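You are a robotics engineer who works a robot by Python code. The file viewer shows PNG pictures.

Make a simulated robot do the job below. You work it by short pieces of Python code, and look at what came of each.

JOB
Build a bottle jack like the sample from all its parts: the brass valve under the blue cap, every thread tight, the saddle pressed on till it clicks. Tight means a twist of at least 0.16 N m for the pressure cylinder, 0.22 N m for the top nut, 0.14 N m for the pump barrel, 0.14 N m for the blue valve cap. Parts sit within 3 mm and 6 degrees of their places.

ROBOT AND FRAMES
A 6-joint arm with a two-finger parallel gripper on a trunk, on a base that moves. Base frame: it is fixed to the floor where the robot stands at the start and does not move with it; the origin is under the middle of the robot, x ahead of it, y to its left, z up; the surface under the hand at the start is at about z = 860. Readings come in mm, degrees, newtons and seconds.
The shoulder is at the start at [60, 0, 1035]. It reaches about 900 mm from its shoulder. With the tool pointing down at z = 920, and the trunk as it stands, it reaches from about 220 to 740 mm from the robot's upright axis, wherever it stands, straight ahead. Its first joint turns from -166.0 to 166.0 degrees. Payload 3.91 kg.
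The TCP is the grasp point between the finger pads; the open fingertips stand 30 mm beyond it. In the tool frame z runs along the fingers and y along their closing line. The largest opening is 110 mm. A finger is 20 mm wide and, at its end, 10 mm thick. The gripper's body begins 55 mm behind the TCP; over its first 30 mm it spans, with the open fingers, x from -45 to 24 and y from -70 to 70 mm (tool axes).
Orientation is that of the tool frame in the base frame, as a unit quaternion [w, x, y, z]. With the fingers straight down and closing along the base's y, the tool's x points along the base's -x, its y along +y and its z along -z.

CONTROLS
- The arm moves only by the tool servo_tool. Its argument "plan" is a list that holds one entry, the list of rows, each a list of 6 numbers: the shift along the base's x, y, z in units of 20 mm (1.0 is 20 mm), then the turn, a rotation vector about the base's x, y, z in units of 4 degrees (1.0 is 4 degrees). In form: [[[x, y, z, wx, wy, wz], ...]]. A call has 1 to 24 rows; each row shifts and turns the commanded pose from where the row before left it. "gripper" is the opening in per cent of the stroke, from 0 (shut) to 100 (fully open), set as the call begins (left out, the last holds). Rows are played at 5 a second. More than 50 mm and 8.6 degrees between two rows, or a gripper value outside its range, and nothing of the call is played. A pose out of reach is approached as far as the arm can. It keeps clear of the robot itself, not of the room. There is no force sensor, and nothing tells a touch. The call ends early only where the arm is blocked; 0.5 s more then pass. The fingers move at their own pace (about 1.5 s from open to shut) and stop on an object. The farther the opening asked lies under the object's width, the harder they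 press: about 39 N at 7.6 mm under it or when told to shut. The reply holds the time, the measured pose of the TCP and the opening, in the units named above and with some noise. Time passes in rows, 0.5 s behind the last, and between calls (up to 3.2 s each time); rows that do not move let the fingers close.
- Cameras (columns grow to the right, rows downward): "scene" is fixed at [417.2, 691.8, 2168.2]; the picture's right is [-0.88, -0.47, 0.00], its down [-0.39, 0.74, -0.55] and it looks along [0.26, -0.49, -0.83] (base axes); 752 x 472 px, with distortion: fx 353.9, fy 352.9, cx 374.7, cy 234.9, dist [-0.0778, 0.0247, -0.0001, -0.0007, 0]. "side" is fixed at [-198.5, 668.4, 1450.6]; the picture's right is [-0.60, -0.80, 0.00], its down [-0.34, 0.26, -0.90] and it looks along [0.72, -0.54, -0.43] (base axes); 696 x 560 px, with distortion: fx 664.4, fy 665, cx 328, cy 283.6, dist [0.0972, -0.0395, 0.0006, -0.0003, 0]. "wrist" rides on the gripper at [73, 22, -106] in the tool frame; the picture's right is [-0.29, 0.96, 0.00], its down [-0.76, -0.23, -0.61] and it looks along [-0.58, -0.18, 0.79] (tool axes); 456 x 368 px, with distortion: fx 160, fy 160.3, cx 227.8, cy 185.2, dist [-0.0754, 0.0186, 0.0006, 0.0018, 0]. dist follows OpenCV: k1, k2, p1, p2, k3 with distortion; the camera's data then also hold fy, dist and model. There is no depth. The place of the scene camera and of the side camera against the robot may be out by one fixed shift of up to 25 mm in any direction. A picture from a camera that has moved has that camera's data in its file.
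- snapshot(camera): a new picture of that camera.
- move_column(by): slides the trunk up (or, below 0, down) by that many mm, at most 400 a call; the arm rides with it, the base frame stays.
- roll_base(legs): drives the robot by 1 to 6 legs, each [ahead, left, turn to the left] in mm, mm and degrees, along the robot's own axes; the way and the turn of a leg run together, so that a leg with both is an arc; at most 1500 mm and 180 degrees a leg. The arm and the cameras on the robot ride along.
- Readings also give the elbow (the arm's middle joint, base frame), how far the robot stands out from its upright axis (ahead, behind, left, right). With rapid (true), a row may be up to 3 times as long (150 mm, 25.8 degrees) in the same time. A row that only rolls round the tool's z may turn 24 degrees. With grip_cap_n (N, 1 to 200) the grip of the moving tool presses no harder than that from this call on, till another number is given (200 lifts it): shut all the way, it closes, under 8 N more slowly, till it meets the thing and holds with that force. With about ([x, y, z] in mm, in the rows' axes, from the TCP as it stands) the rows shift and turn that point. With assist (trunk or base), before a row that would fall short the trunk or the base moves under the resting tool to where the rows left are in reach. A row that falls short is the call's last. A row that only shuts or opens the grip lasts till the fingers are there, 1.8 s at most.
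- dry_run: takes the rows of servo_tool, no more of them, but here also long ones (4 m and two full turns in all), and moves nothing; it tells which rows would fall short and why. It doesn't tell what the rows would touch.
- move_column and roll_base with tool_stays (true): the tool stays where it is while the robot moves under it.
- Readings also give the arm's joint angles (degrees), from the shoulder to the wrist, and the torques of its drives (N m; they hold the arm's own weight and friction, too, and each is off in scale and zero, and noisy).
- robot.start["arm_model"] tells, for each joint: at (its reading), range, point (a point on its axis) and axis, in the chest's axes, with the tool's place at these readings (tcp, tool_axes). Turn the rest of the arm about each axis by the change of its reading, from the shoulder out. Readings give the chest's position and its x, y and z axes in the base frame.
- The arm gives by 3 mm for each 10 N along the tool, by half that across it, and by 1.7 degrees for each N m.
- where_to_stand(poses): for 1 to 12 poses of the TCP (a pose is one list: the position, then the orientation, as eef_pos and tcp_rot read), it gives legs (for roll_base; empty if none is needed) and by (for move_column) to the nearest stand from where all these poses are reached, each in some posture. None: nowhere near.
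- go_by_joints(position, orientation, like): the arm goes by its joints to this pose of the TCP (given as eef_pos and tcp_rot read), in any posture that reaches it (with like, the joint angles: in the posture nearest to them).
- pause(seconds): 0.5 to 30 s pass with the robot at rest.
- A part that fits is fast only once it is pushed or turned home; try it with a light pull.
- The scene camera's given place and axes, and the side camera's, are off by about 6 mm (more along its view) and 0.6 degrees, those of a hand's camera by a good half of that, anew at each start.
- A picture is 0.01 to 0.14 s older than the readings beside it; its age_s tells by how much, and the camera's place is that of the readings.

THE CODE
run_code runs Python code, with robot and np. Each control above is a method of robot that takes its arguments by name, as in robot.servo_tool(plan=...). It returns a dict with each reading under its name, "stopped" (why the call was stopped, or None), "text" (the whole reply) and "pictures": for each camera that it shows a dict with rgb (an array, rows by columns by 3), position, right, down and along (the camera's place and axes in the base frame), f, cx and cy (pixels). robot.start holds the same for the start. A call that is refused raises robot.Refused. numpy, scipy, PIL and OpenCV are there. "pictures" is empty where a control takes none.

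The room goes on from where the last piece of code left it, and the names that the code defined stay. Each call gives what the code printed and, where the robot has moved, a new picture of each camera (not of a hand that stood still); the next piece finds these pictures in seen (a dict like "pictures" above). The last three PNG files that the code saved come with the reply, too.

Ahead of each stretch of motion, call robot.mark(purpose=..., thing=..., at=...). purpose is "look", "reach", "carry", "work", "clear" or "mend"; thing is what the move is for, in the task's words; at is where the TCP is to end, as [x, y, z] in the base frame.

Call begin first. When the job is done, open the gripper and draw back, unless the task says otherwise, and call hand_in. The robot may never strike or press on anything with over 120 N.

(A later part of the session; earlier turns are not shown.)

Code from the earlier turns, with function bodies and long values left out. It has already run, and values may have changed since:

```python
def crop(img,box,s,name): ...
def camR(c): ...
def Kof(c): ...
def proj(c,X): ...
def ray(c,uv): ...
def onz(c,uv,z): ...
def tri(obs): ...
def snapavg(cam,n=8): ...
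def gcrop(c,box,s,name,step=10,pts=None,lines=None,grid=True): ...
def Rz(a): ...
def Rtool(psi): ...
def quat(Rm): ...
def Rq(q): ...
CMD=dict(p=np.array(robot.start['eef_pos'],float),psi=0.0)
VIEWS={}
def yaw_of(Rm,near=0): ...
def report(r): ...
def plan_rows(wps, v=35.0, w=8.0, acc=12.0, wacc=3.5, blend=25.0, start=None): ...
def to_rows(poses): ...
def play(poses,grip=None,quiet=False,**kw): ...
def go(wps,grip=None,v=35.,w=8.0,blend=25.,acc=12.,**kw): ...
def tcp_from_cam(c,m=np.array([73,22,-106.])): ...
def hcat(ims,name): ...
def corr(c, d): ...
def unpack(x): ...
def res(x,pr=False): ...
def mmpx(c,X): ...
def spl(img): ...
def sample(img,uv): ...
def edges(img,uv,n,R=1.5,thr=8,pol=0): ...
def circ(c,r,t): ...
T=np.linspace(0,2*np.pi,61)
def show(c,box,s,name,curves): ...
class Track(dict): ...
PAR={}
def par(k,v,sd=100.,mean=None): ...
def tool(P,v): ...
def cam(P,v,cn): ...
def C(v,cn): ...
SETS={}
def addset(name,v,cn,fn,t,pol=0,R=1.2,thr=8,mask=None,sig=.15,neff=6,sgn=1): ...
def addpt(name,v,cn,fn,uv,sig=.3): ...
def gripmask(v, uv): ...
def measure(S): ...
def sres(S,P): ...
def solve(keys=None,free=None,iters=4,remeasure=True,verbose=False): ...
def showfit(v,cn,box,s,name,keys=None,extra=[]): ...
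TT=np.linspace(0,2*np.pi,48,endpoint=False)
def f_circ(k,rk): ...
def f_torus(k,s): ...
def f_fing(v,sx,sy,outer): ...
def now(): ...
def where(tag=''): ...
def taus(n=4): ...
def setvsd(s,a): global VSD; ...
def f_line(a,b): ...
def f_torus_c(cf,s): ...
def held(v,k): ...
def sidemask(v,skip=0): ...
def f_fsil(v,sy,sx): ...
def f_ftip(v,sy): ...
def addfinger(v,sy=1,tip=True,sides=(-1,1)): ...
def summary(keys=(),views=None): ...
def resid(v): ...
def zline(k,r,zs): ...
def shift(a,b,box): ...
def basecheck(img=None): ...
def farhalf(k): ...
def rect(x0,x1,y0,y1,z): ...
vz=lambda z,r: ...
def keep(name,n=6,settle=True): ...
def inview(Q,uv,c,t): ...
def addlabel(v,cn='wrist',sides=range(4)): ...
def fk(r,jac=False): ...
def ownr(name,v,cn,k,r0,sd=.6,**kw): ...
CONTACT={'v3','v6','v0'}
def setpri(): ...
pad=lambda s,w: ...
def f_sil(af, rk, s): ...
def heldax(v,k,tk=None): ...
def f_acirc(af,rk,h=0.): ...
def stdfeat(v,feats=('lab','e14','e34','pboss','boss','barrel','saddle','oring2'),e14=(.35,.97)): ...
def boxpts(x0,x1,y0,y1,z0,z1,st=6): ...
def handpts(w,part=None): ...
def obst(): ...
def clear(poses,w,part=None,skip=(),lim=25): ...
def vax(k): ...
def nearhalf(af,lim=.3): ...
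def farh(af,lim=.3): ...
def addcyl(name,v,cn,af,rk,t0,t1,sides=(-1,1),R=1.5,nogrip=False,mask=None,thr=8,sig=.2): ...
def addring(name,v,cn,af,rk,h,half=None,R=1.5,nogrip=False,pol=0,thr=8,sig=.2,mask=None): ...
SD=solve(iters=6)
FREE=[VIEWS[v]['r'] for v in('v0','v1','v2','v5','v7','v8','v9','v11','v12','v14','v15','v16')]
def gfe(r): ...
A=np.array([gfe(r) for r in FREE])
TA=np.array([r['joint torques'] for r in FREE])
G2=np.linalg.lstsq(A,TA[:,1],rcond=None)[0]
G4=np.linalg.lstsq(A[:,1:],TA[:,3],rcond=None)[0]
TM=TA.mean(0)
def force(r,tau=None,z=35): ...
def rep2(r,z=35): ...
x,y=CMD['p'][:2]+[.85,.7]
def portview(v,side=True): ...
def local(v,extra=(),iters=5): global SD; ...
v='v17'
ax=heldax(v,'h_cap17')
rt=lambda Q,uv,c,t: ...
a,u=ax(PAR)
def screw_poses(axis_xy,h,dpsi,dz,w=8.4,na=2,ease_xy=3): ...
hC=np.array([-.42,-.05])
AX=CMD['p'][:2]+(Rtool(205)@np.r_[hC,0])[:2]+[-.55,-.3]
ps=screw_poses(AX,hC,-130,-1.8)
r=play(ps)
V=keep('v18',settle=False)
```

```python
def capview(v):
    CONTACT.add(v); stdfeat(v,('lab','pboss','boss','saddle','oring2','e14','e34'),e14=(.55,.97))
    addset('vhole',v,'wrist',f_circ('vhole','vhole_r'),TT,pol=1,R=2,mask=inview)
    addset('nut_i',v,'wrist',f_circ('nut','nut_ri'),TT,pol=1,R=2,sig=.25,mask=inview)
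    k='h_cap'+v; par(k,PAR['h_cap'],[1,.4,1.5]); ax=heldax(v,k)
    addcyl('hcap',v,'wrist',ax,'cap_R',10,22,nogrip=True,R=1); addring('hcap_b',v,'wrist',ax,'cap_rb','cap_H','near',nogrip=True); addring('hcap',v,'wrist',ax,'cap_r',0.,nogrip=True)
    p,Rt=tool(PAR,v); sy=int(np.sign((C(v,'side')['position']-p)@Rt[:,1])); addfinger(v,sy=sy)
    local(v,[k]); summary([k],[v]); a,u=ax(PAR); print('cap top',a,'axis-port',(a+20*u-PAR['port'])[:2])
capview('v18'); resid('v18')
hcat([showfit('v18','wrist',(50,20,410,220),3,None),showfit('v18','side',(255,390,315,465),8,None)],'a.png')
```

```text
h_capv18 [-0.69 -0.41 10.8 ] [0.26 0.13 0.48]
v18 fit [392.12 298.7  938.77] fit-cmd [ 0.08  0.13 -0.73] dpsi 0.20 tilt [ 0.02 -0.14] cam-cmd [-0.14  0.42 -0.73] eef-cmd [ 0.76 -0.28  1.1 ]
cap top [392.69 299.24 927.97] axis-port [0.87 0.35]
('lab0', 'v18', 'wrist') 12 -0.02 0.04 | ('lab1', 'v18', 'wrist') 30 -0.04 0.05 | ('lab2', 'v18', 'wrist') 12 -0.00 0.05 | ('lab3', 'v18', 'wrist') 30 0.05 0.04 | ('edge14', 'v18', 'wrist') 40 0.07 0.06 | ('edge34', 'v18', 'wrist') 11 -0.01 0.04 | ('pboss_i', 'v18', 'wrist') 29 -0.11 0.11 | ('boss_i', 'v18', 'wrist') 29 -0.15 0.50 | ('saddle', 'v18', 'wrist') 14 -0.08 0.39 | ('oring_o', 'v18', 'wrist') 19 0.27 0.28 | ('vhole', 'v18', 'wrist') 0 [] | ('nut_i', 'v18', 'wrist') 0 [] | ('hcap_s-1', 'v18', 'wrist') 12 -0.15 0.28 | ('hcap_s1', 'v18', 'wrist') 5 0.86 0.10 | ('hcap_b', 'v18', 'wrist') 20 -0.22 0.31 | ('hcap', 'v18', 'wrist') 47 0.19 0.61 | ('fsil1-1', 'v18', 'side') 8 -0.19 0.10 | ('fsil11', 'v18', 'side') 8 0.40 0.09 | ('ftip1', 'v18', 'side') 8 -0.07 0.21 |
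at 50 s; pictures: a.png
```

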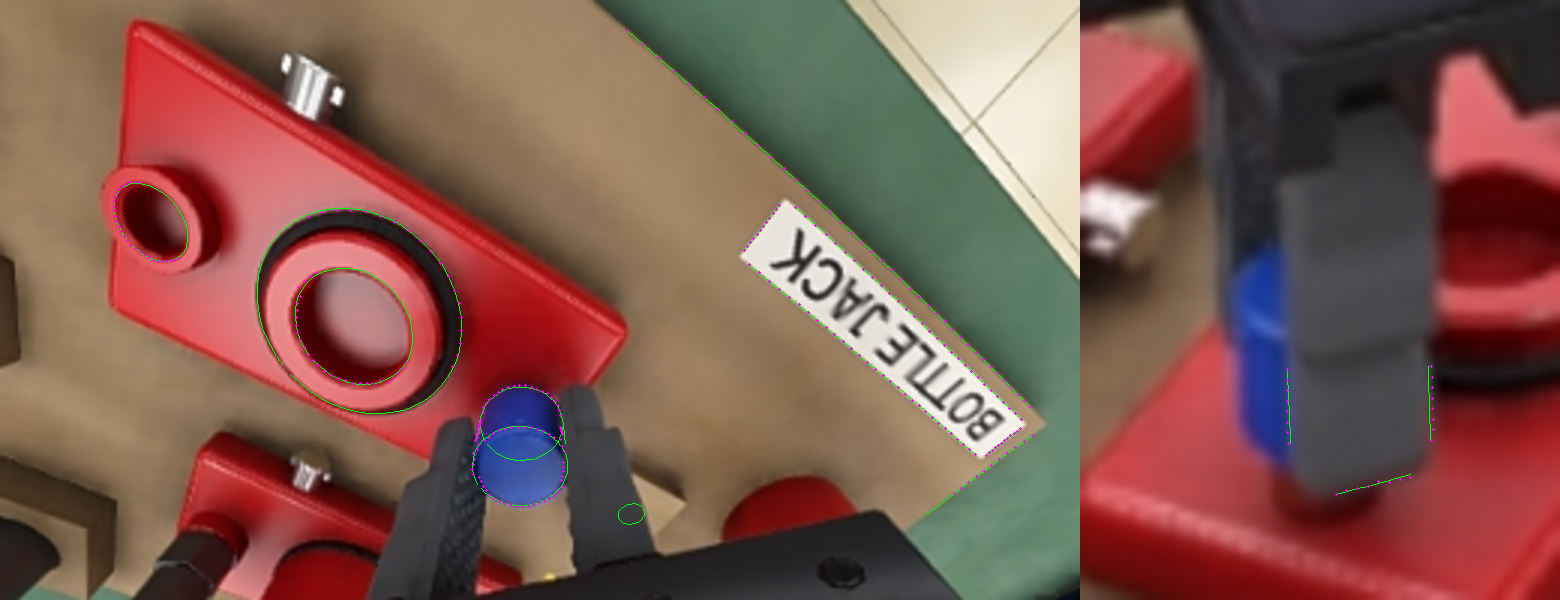

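```python
AX=AX+[.1,-.3]
ps=screw_poses(AX,hC,-100,-2.6)
r=play(ps); rep2(r); where()
V=keep('v19',settle=False); basecheck(V['side']['rgb']); capview('v19')
hcat([gcrop(V['wrist'],(190,125,260,195),10,None,grid=False),gcrop(V['side'],(255,390,315,465),10,None,grid=False)],'a.png')
```

```text
t=52.9 pos=[392.7 298.4 940.2] cmd=[391.94 298.89 936.9 ] psi=-25.07/-25.00 tilt=[ 0.09 -0.14] w=25.9 stop=None
   q=[-42.0, 34.2, 0.0, 88.8, -0.1, 57.0, 67.2] tau=[-1.55, -12.94, -0.08, -3.63, 0.57, 0.46, 0.0] chest=[-0.3, 0.5, 1035.3]
   F,Tz [ 3.26 -1.03  3.42  0.03]
 true [393.42 298.84 938.21] err [ 1.48 -0.05  1.31] psi -25.11 tilt [ 0.07 -0.11]
v19 tau [-1.55, -12.94, -0.08, -3.63, 0.57, 0.46, 0.0] w 25.9 eef [392.7, 298.4, 940.2]
{'port': (1.38, 5.93), 'corner1': (-0.2, -0.02), 'corner2': (-0.31, 0.22), 'knob': (-0.04, -0.0), 'corner3': (-0.03, 0.0), 'scap': (-0.05, -0.02), 'saddle': (-0.02, -0.03)}
h_capv19 [-0.43 -0.34 10.32] [0.25 0.11 0.46]
v19 fit [392.03 299.36 938.31] fit-cmd [0.09 0.47 1.41] dpsi -0.14 tilt [-0.11 -0.19] cam-cmd [1.46 0.01 1.27] eef-cmd [ 0.76 -0.49  3.3 ]
cap top [392.26 298.83 927.99] axis-port [ 0.39 -0.08]
at 53 s; pictures: scene, wrist, side, a.png
```

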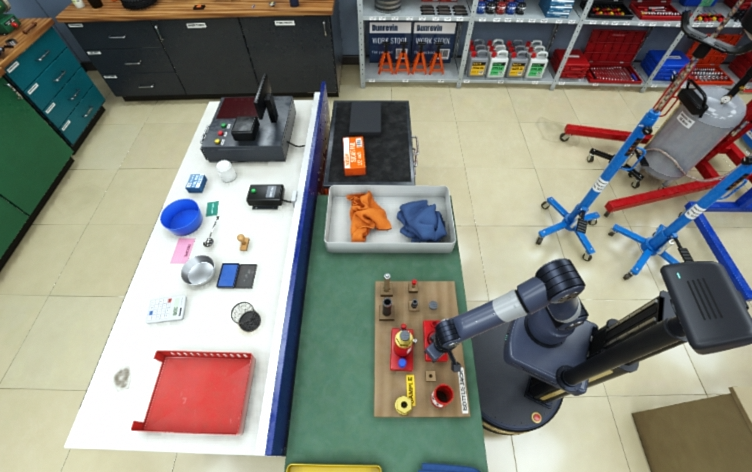

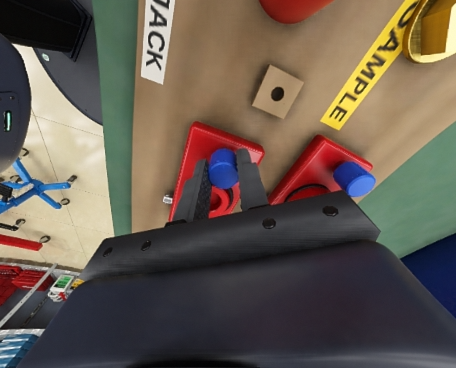

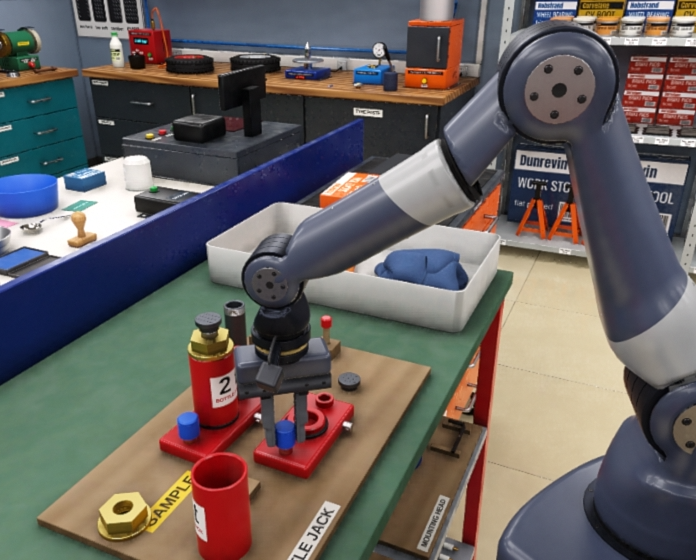

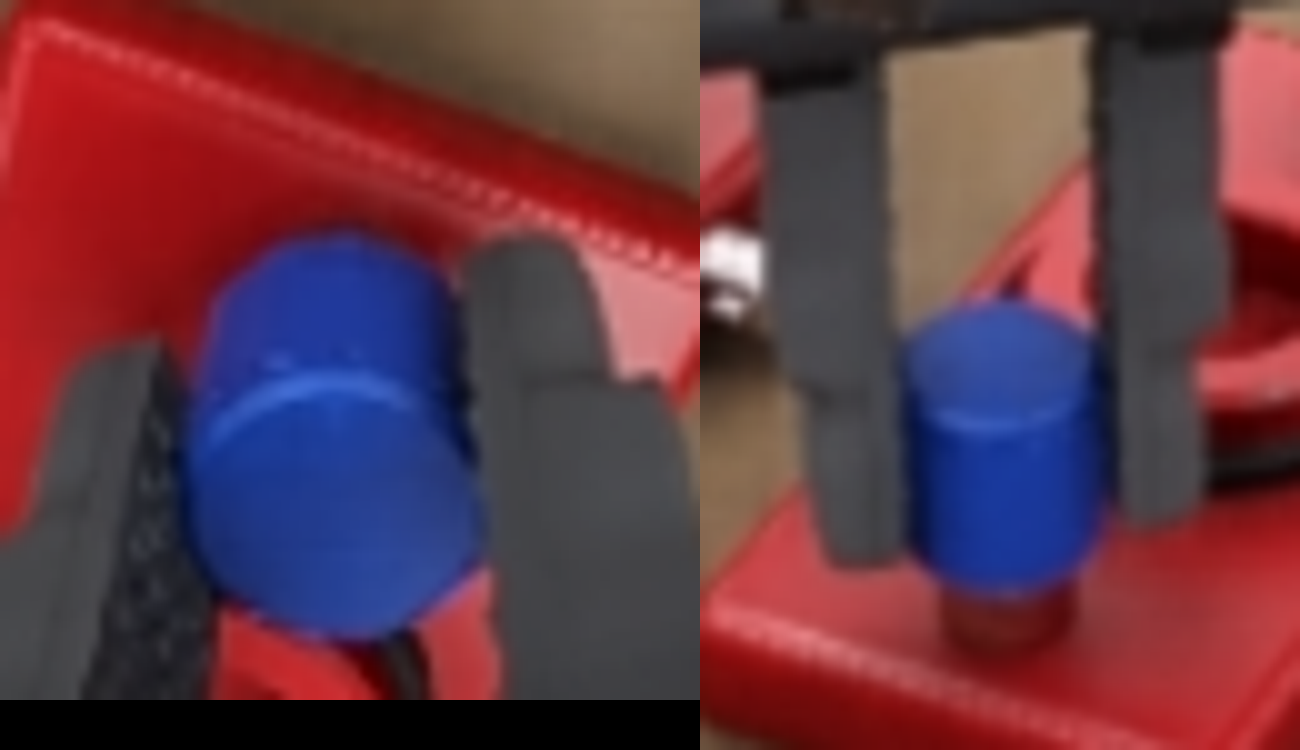

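```python
AX=AX+[.4,-.15]
ps=screw_poses(AX,hC,-100,-.7)
r=play(ps); rep2(r); where()
V=keep('v20',settle=False); basecheck(V['side']['rgb']); capview('v20')
hcat([gcrop(V['wrist'],(190,125,260,195),10,None,grid=False),gcrop(V['side'],(255,390,315,465),10,None,grid=False)],'a.png')
```

```text
t=55.8 pos=[391.6 298.7 939.7] cmd=[392.98 298.83 936.2 ] psi=-125.08/-125.00 tilt=[-0.05 -0.15] w=25.9 stop=None
   q=[-41.9, 34.4, 0.0, 88.6, 0.0, 57.0, 166.9] tau=[0.26, -12.07, 0.04, -4.78, -0.1, -0.64, 0.0] chest=[-0.8, 0.4, 1035.3]
   F,Tz [-2.5  -1.5   6.83  0.03]
 true [392.09 298.76 937.4 ] err [-0.89 -0.07  1.2 ] psi -124.98 tilt [-0.04 -0.01]
v20 tau [0.26, -12.07, 0.04, -4.78, -0.1, -0.64, 0.0] w 25.9 eef [391.6, 298.7, 939.7]
{'port': (5.88, 5.17), 'corner1': (-0.26, -0.01), 'corner2': (-0.36, 0.19), 'knob': (-0.04, 0.01), 'corner3': (-0.05, 0.03), 'scap': (-0.05, -0.01), 'saddle': (-0.06, -0.04)}
h_capv20 [-0.5  -0.1  10.36] [0.25 0.1  0.44]
v20 fit [392.27 299.11 937.66] fit-cmd [-0.71  0.28  1.46] dpsi -0.05 tilt [0.05 0.09] cam-cmd [-0.83 -0.05  1.15] eef-cmd [-1.38 -0.13  3.5 ]
cap top [391.91 298.77 927.29] axis-port [ 0.1  -0.04]
at 56 s; pictures: scene, wrist, side, a.png
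```

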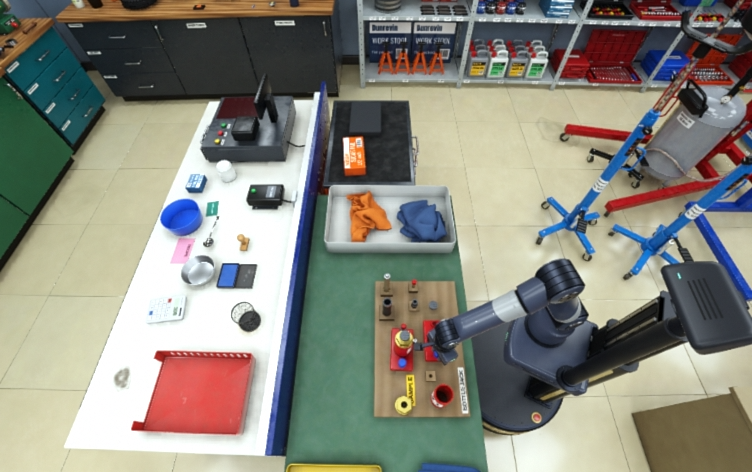

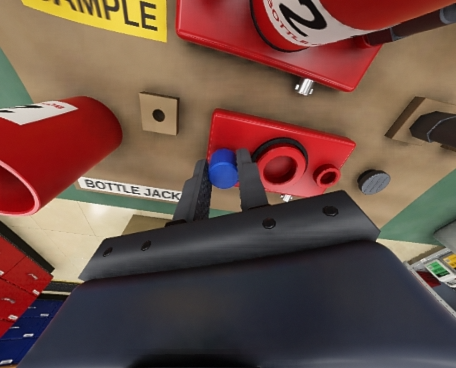

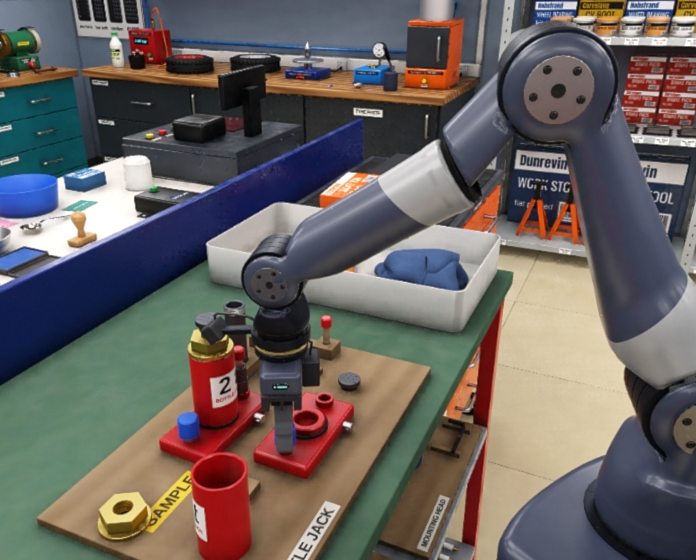

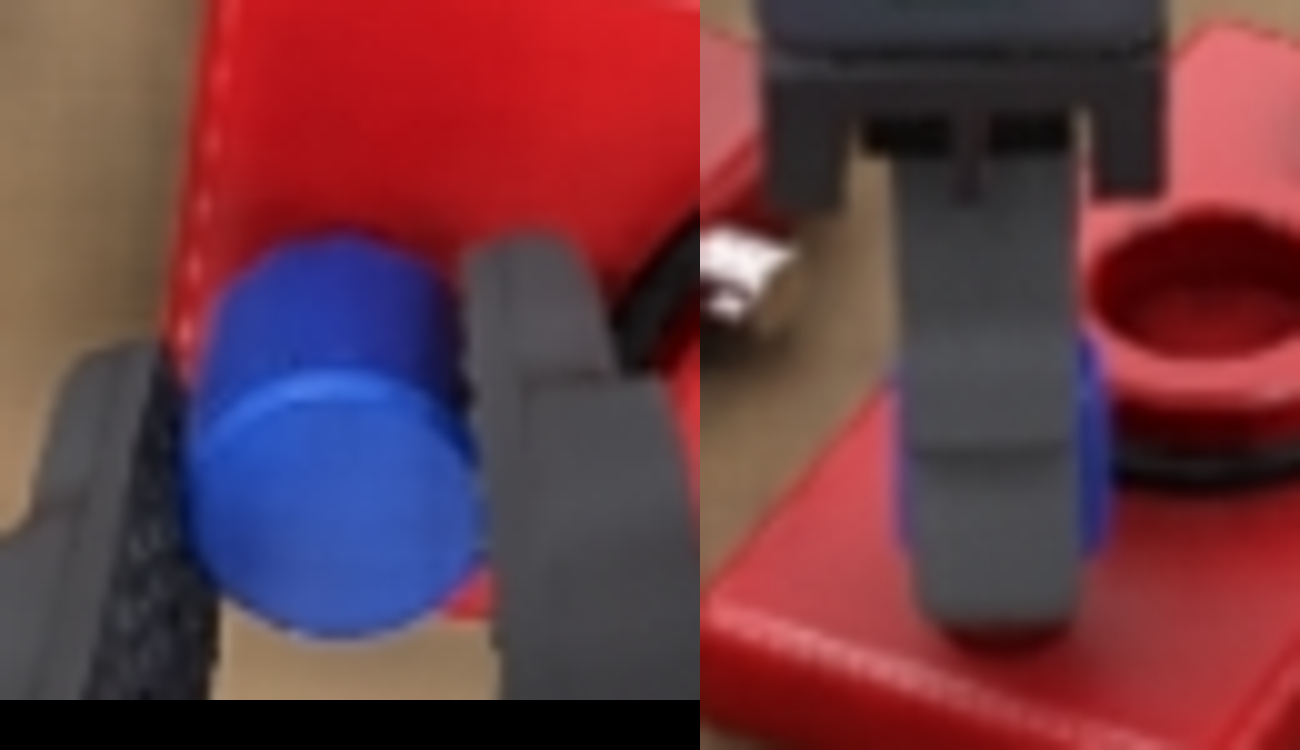

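```python
def regrip(xy,z,psi,wopen,cap):
    p=np.r_[xy,z]; a=CMD['psi']; n=int(np.ceil(abs(psi-a)/23.))+1
    k=np.arange(n); sp=np.minimum(1,np.minimum((k+1)/2,(n-k)/2)); s=np.cumsum(sp)/sp.sum()
    assert abs(psi-a)*np.diff(np.r_[0,s]).max()<24
    ps=np.vstack([[np.r_[(p+CMD['p'])/2,a]],[np.r_[p,a]],np.c_[np.tile(p,(n,1)),a+(psi-a)*s]])
    r=play(ps,grip=wopen,quiet=True)
    if r['stopped']: return r
    return play([np.r_[p,psi]]*2,grip=0,grip_cap_n=cap)
AX=np.array([392.4,298.5]); hC=np.zeros(2)
r=regrip(AX,937.8,205,35,12); rep2(r)
ps=screw_poses(AX,hC,-190,-1.9)
r=play(ps); rep2(r); where()
V=keep('v21',settle=False); basecheck(V['side']['rgb']); capview('v21')
hcat([gcrop(V['wrist'],(190,125,260,195),10,None,grid=False),gcrop(V['side'],(255,390,315,465),10,None,grid=False)],'a.png')
```

```text
t=61.4 pos=[392.  298.7 939.2] cmd=[392.4 298.5 937.8] psi=205.07/205.00 tilt=[-0.02  0.11] w=26.2 stop=None
   q=[-41.8, 34.3, 0.0, 88.8, 0.1, 56.8, -163.2] tau=[0.26, -15.3, 0.06, -5.21, -0.33, 0.17, 0.0] chest=[-0.3, 0.9, 1035.2]
   F,Tz [-0.53  1.45 -1.16  0.02]
t=66.7 pos=[391.3 298.8 936.5] cmd=[392.4 298.5 935.9] psi=15.06/15.00 tilt=[-0.11 -0.02] w=26.2 stop=None
   q=[-42.0, 34.4, 0.0, 88.9, 0.0, 56.7, 26.9] tau=[0.23, -12.23, -0.08, -5.3, -0.02, -0.25, 0.05] chest=[-0.7, 0.5, 1035.3]
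   F,Tz [-1.28 -0.73  4.6   0.08]
 true [392.05 299.69 936.3 ] err [-0.35  1.19  0.4 ] psi 15.33 tilt [ 0.04 -0.09]
v21 tau [0.23, -12.23, -0.08, -5.3, -0.02, -0.25, 0.05] w 26.2 eef [391.3, 298.8, 936.5]
{'port': (5.35, 5.61), 'corner1': (-0.31, -0.04), 'corner2': (-0.39, 0.19), 'knob': (-0.13, 0.05), 'corner3': (-0.11, 0.03), 'scap': (-0.06, -0.02), 'saddle': (0.01, -0.02)}
h_capv21 [-0.83 -0.08  9.54] [0.27 0.14 0.47]
v21 fit [391.63 298.91 936.46] fit-cmd [-0.77  0.41  0.56] dpsi 0.19 tilt [-0.   -0.08] cam-cmd [-0.4   1.22  0.36] eef-cmd [-1.1  0.3  0.6]
cap top [392.45 299.03 926.92] axis-port [0.62 0.16]
at 67 s; pictures: scene, wrist, side, a.png
```

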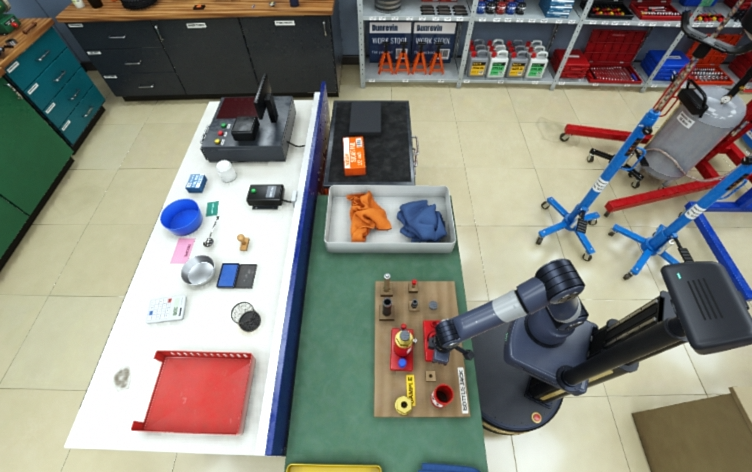

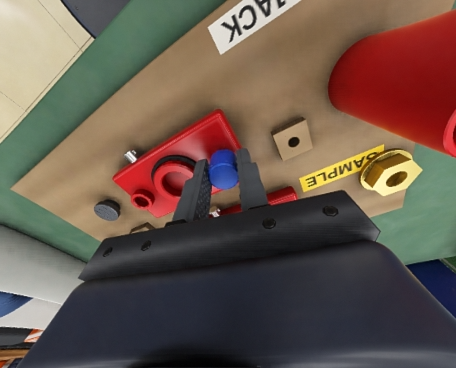

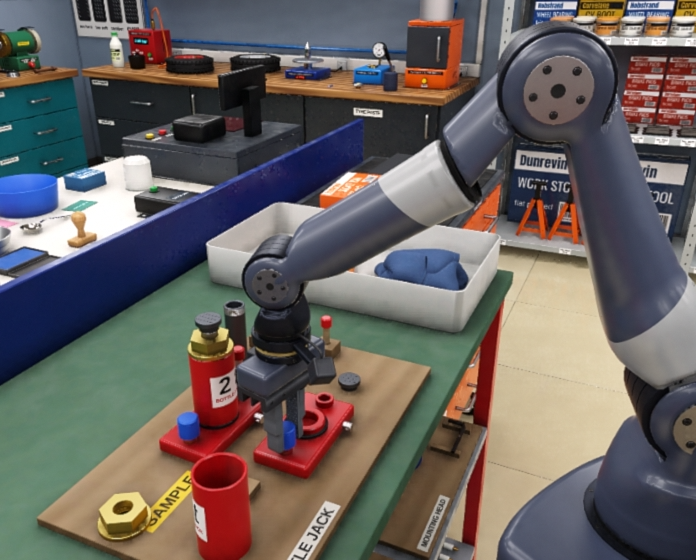

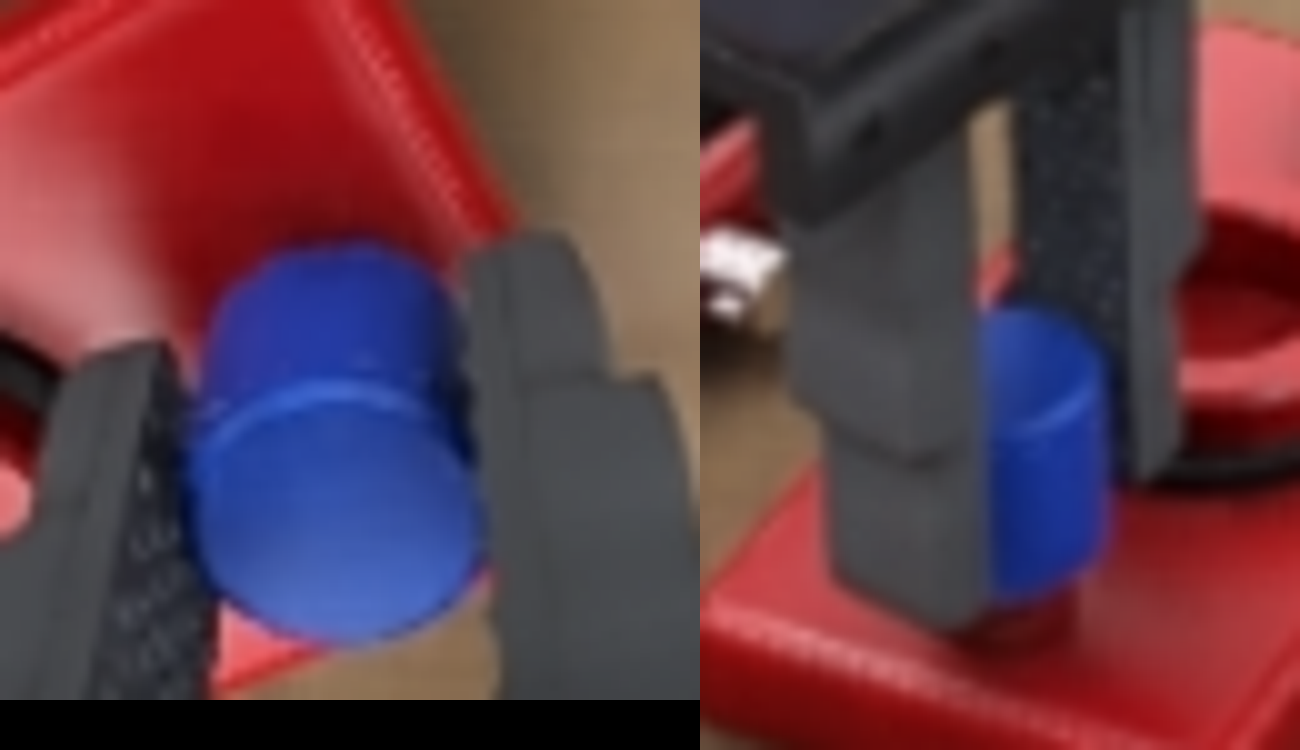

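```python
ps=screw_poses(AX,hC,-70,-.3)
r=play(ps); rep2(r); where()
V=keep('v22',settle=False); basecheck(V['side']['rgb']); capview('v22')
hcat([gcrop(V['wrist'],(190,125,260,195),10,None,grid=False),gcrop(V['side'],(255,390,315,465),10,None,grid=False)],'a.png')
```

```text
t=69.5 pos=[391.8 299.6 936.7] cmd=[392.4 298.5 935.6] psi=-55.03/-55.00 tilt=[-0.11 -0.2 ] w=26.2 stop=None
   q=[-42.0, 34.6, 0.0, 88.7, 0.0, 56.9, 97.0] tau=[0.72, -14.1, -0.06, -5.86, -0.13, -0.61, 0.03] chest=[-0.6, 0.6, 1035.2]
   F,Tz [-2.66 -1.11  2.35  0.07]
 true [392.5  298.69 936.18] err [0.1  0.19 0.58] psi -54.91 tilt [-0.19 -0.25]
v22 tau [0.72, -14.1, -0.06, -5.86, -0.13, -0.61, 0.03] w 26.2 eef [391.8, 299.6, 936.7]
{'port': (-4.38, 17.28), 'corner1': (-0.29, -0.0), 'corner2': (-0.42, 0.17), 'knob': (-0.13, 0.02), 'corner3': (-0.11, 0.04), 'scap': (-0.06, -0.02), 'saddle': (-0.07, -0.05)}
h_capv22 [-0.35 -0.04  8.8 ] [0.25 0.13 0.47]
v22 fit [391.72 299.62 935.88] fit-cmd [-0.68  1.12  0.28] dpsi -0.12 tilt [-0.14 -0.2 ] cam-cmd [0.11 0.25 0.54] eef-cmd [-0.6  1.1  1.1]
cap top [391.87 299.29 927.08] axis-port [-0.01  0.37]
at 69 s; pictures: scene, wrist, side, a.png
```

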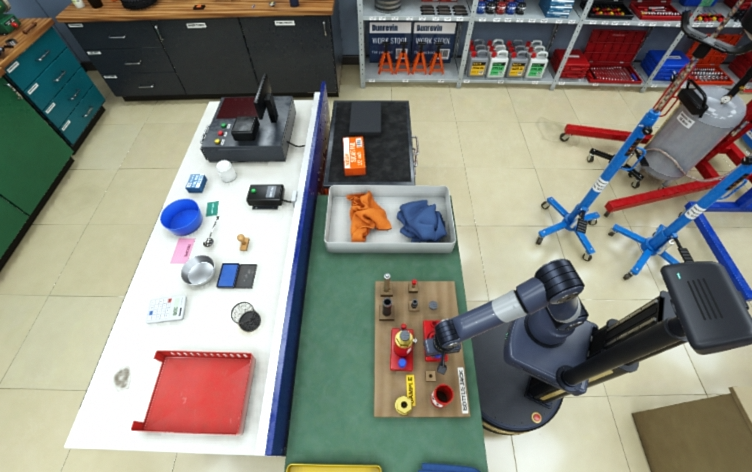

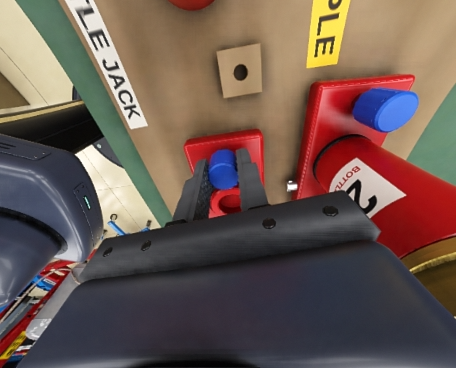

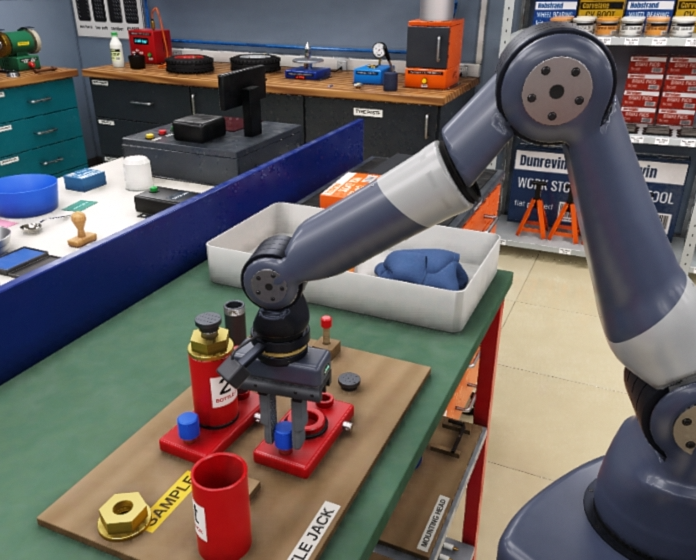

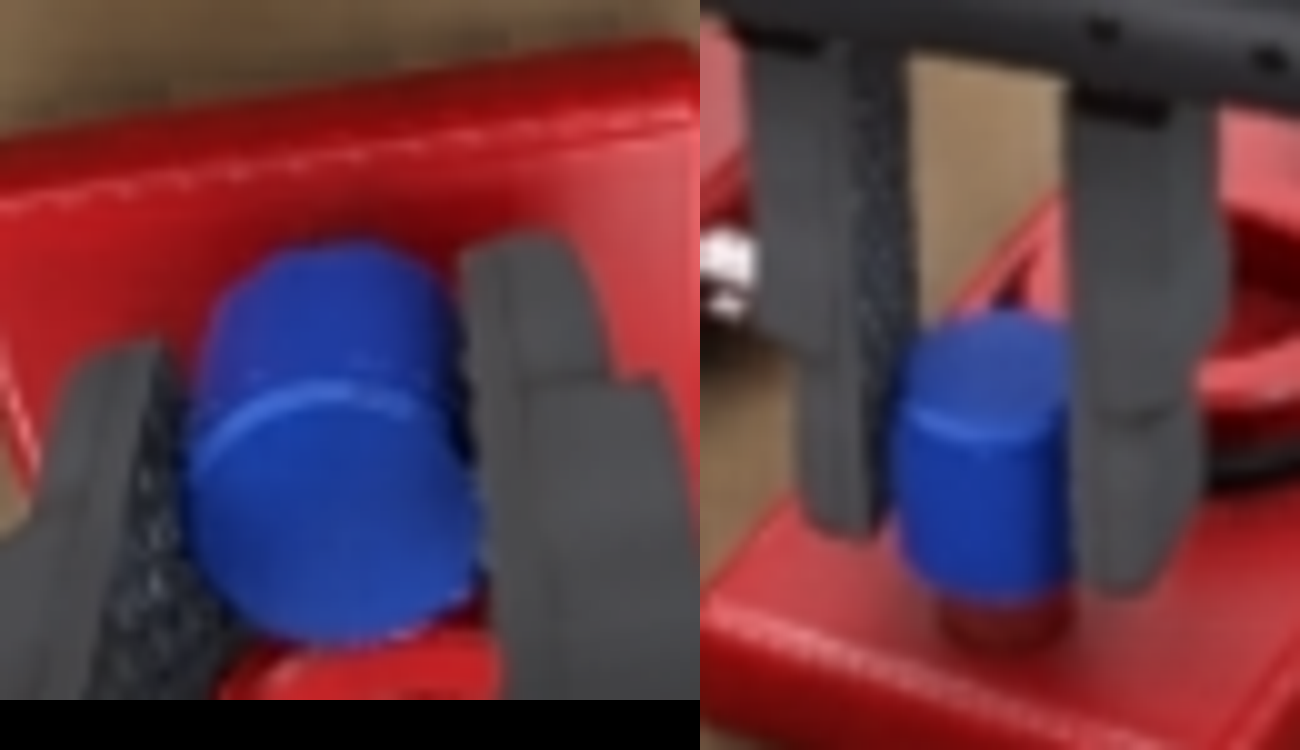

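```python
AX=AX+[-.2,-.1]
ps=screw_poses(AX,hC,-70,-.4)
r=play(ps); rep2(r); where()
V=keep('v23',settle=False); basecheck(V['side']['rgb']); capview('v23')
hcat([gcrop(VIEWS[v]['wrist'],(200,140,250,195),10,None,grid=False) for v in('v21','v22','v23')],'a.png')
```

```text
t=71.8 pos=[392.8 299.4 937. ] cmd=[392.2 298.4 935.2] psi=-125.23/-125.00 tilt=[-0.2  -0.11] w=25.7 stop=None
   q=[-41.9, 34.6, 0.0, 88.7, 0.2, 56.7, 166.9] tau=[0.2, -13.3, -0.11, -4.84, -0.21, 0.22, 0.01] chest=[-0.5, 0.8, 1035.3]
   F,Tz [-0.2   1.1   2.17  0.04]
 true [392.44 298.46 935.69] err [0.24 0.06 0.49] psi -125.03 tilt [-0.15 -0.1 ]
v23 tau [0.2, -13.3, -0.11, -4.84, -0.21, 0.22, 0.01] w 25.7 eef [392.8, 299.4, 937.0]
{'port': (4.88, 4.44), 'corner1': (-0.32, -0.02), 'corner2': (-0.41, 0.15), 'knob': (-0.15, 0.02), 'corner3': (-0.09, 0.07), 'scap': (-0.07, -0.02), 'saddle': (-0.08, -0.04)}
h_capv23 [-0.85 -0.23  9.64] [0.25 0.11 0.44]
v23 fit [392.51 299.47 935.55] fit-cmd [0.31 1.07 0.35] dpsi -0.14 tilt [-0.08  0.07] cam-cmd [0.3  0.08 0.44] eef-cmd [0.6 1.  1.8]
cap top [391.82 298.91 925.91] axis-port [-0.04  0.09]
at 72 s; pictures: scene, wrist, side, a.png
```

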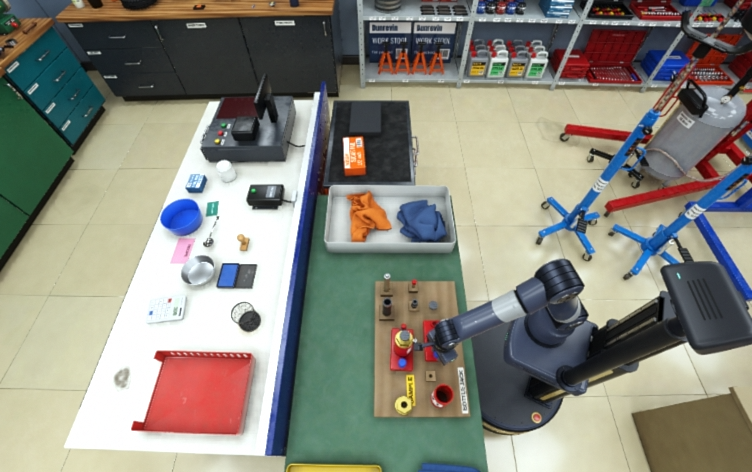

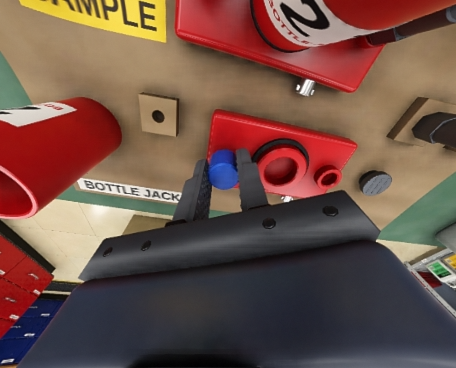

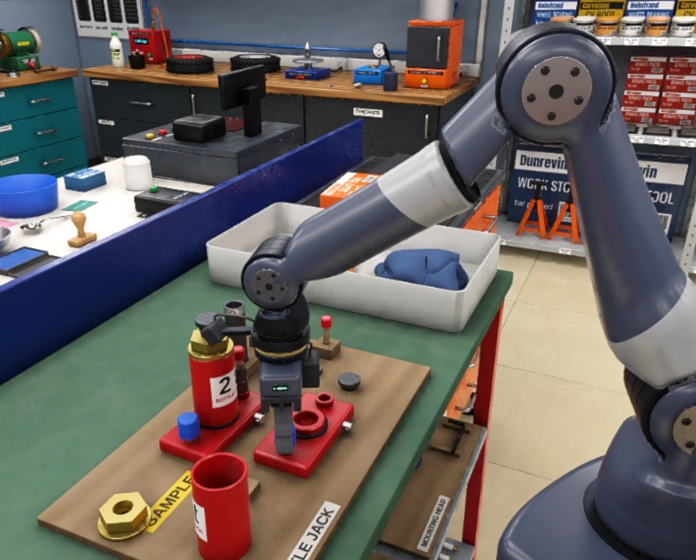

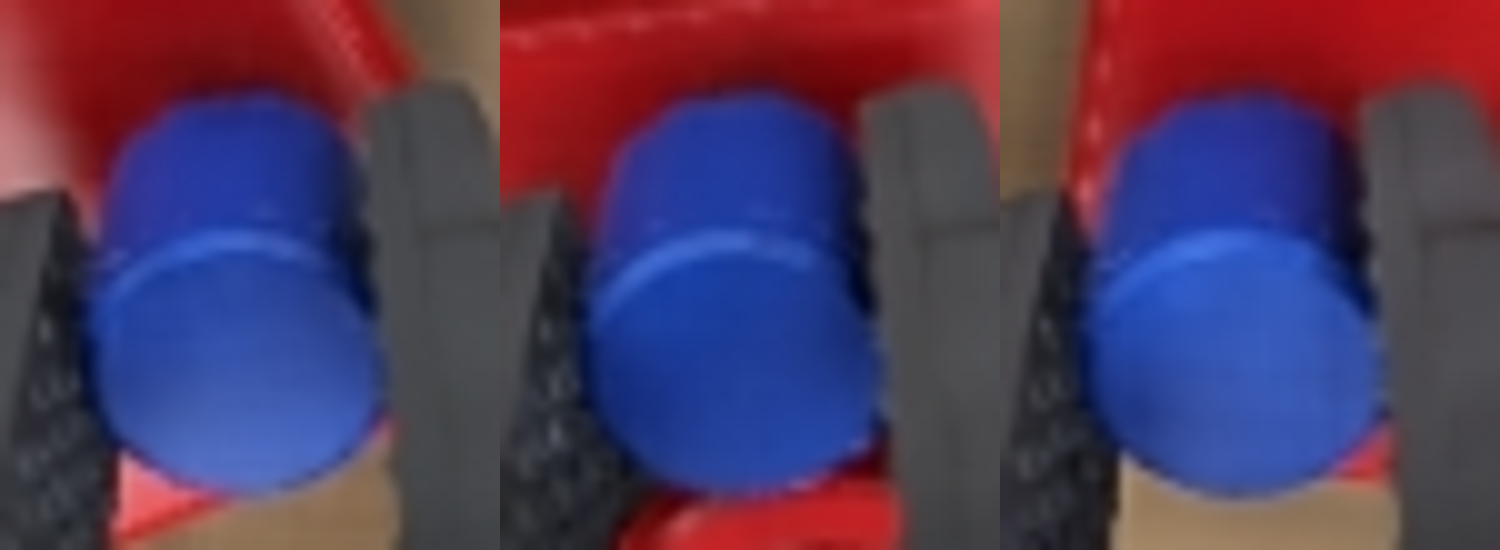

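```python
AX=np.array([392.3,298.7])
r=regrip(AX,936.0,105,35,14); rep2(r)
ps=screw_poses(AX,hC,-90,-.9)
r=play(ps); rep2(r); where()
V=keep('v24',settle=False); basecheck(V['side']['rgb']); capview('v24')
hcat([gcrop(VIEWS[v]['wrist'],(200,140,250,195),10,None,grid=False) for v in('v21','v24')],'a.png')
```

```text
t=76.2 pos=[391.8 300.5 935.6] cmd=[392.3 298.7 936. ] psi=105.11/105.00 tilt=[ 0.02 -0.16] w=26.3 stop=None
   q=[-42.1, 34.7, 0.0, 88.6, -0.1, 56.9, -63.1] tau=[1.27, -14.93, 0.1, -6.7, -0.3, -0.3, -0.09] chest=[-0.6, 0.8, 1035.2]
   F,Tz [-2.34  0.19 -0.91 -0.04]
t=79.1 pos=[393.3 299.1 935.6] cmd=[392.3 298.7 935.1] psi=15.06/15.00 tilt=[ 0.02 -0.11] w=26.3 stop=None
   q=[-41.9, 34.6, 0.0, 88.8, -0.1, 56.5, 27.0] tau=[-0.8, -13.93, -0.13, -3.74, 0.55, 0.5, 0.05] chest=[-0.1, 0.6, 1035.2]
   F,Tz [ 3.06 -0.48  1.72  0.09]
 true [394.23 299.37 934.14] err [ 1.93  0.67 -0.96] psi 15.15 tilt [ 0.14 -0.19]
v24 tau [-0.8, -13.93, -0.13, -3.74, 0.55, 0.5, 0.05] w 26.3 eef [393.3, 299.1, 935.6]
{'port': (6.32, 5.89), 'corner1': (-0.32, -0.09), 'corner2': (-0.47, 0.13), 'knob': (-0.17, 0.02), 'corner3': (-0.1, 0.05), 'scap': (-0.06, -0.03), 'saddle': (-0.05, -0.04)}
h_capv24 [ 0.4  -0.68 10.7 ] [0.25 0.11 0.46]
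v24 fit [393.34 299.41 935.23] fit-cmd [1.04 0.71 0.13] dpsi 0.11 tilt [ 0.12 -0.06] cam-cmd [ 1.88  0.7  -1.  ] eef-cmd [1.  0.4 0.5]
cap top [393.16 298.64 924.54] axis-port [ 1.37 -0.23]
at 79 s; pictures: scene, wrist, side, a.png
```

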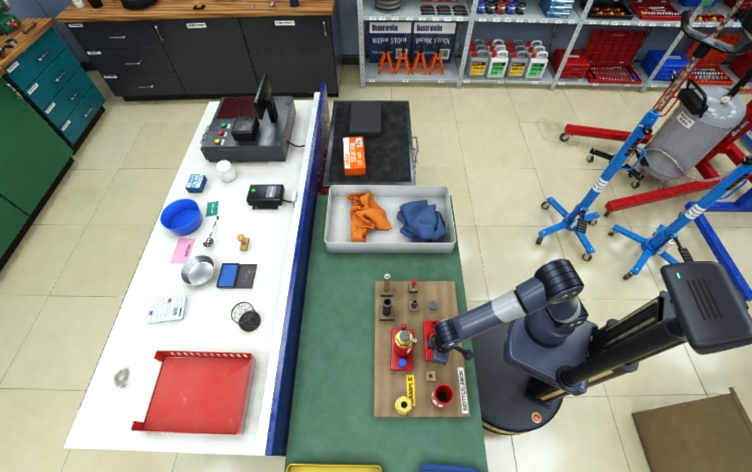

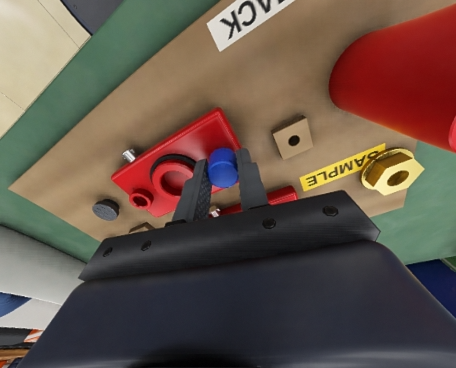

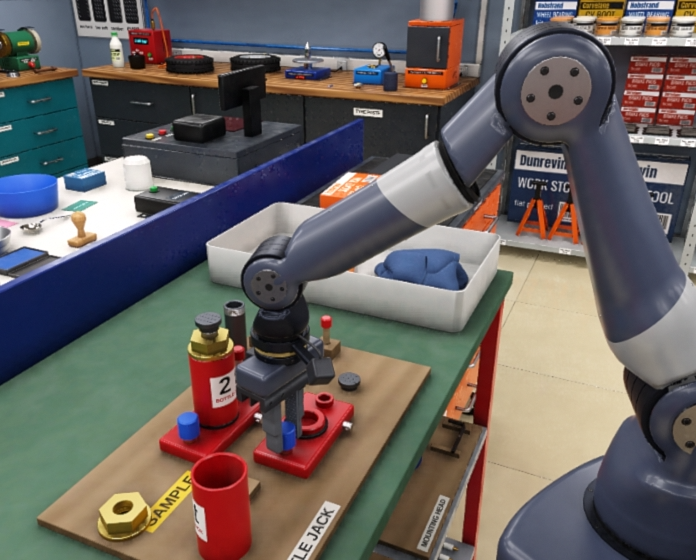

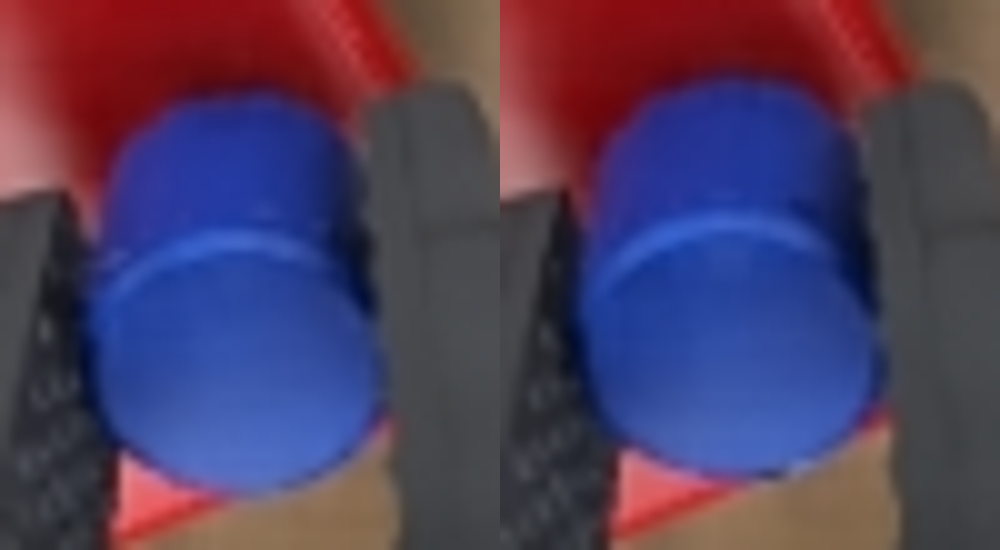

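```python
AX=AX+[.3,0]
ps=screw_poses(AX,hC,-40,-.1)
r=play(ps); rep2(r); where()
V=keep('v25',settle=False); basecheck(V['side']['rgb'])
hcat([gcrop(VIEWS[v]['wrist'],(200,140,250,195),10,None,grid=False) for v in('v24','v25')],'a.png')
```

```text
t=80.7 pos=[393.1 299.2 936.1] cmd=[392.6 298.7 935. ] psi=-25.18/-25.00 tilt=[ 0.04 -0.36] w=26.3 stop=None
   q=[-41.9, 34.6, 0.0, 88.8, -0.2, 56.6, 67.2] tau=[-1.34, -13.89, 0.03, -4.93, 0.48, -0.03, -0.02] chest=[-0.4, 0.4, 1035.2]
   F,Tz [ 1.45 -2.1   1.96  0.01]
 true [394.57 298.36 935.27] err [ 1.97 -0.34  0.27] psi -25.13 tilt [ 0.11 -0.25]
v25 tau [-1.34, -13.89, 0.03, -4.93, 0.48, -0.03, -0.02] w 26.3 eef [393.1, 299.2, 936.1]
{'port': (28.12, 12.48), 'corner1': (-0.31, -0.07), 'corner2': (-0.5, 0.2), 'knob': (-0.17, 0.03), 'corner3': (-0.1, 0.04), 'scap': (-0.07, -0.03), 'saddle': (-0.08, -0.06)}
at 81 s; pictures: scene, wrist, side, a.png
```

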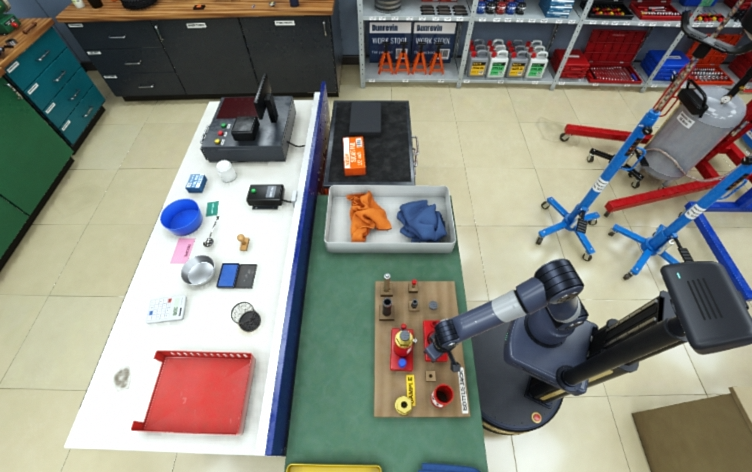

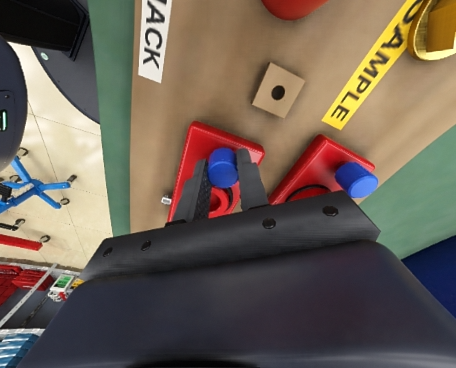

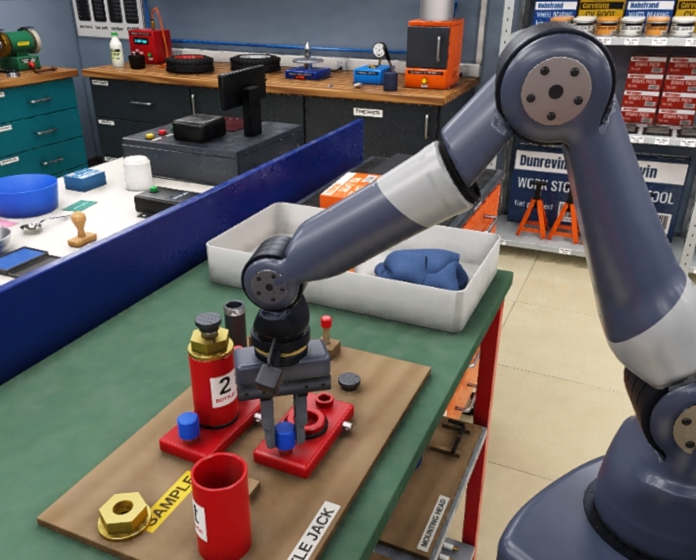

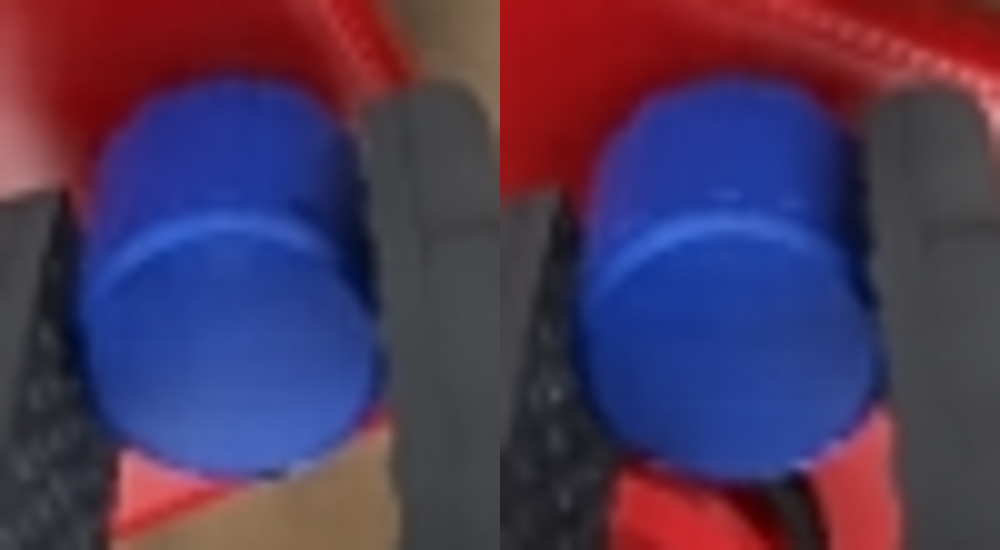

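```python
AX=AX+[.1,-.2]
ps=screw_poses(AX,hC,-50,-.3)
r=play(ps); rep2(r); where()
V=keep('v26',settle=False); basecheck(V['side']['rgb'])
hcat([gcrop(VIEWS[v]['wrist'],(200,140,250,195),10,None,grid=False) for v in('v25','v26')],'a.png')
```

```text
t=82.3 pos=[393.3 295.7 934.5] cmd=[392.7 298.5 934.7] psi=-74.89/-75.00 tilt=[ 0.02 -0.16] w=26.3 stop=None
   q=[-41.9, 34.6, 0.0, 88.9, -0.2, 56.6, 116.9] tau=[-1.57, -14.2, -0.03, -5.78, 0.41, 0.07, 0.05] chest=[-0.2, 0.5, 1035.2]
   F,Tz [ 1.47 -1.75  0.05  0.06]
 true [392.22 296.33 934.18] err [-0.48 -2.17 -0.52] psi -74.86 tilt [-0.05 -0.33]
v26 tau [-1.57, -14.2, -0.03, -5.78, 0.41, 0.07, 0.05] w 26.3 eef [393.3, 295.7, 934.5]
{'port': (-16.47, 12.37), 'corner1': (-0.36, -0.03), 'corner2': (-0.45, 0.13), 'knob': (-0.19, 0.03), 'corner3': (-0.11, 0.06), 'scap': (-0.06, -0.02), 'saddle': (-0.07, -0.02)}
at 82 s; pictures: scene, wrist, side, a.png
```

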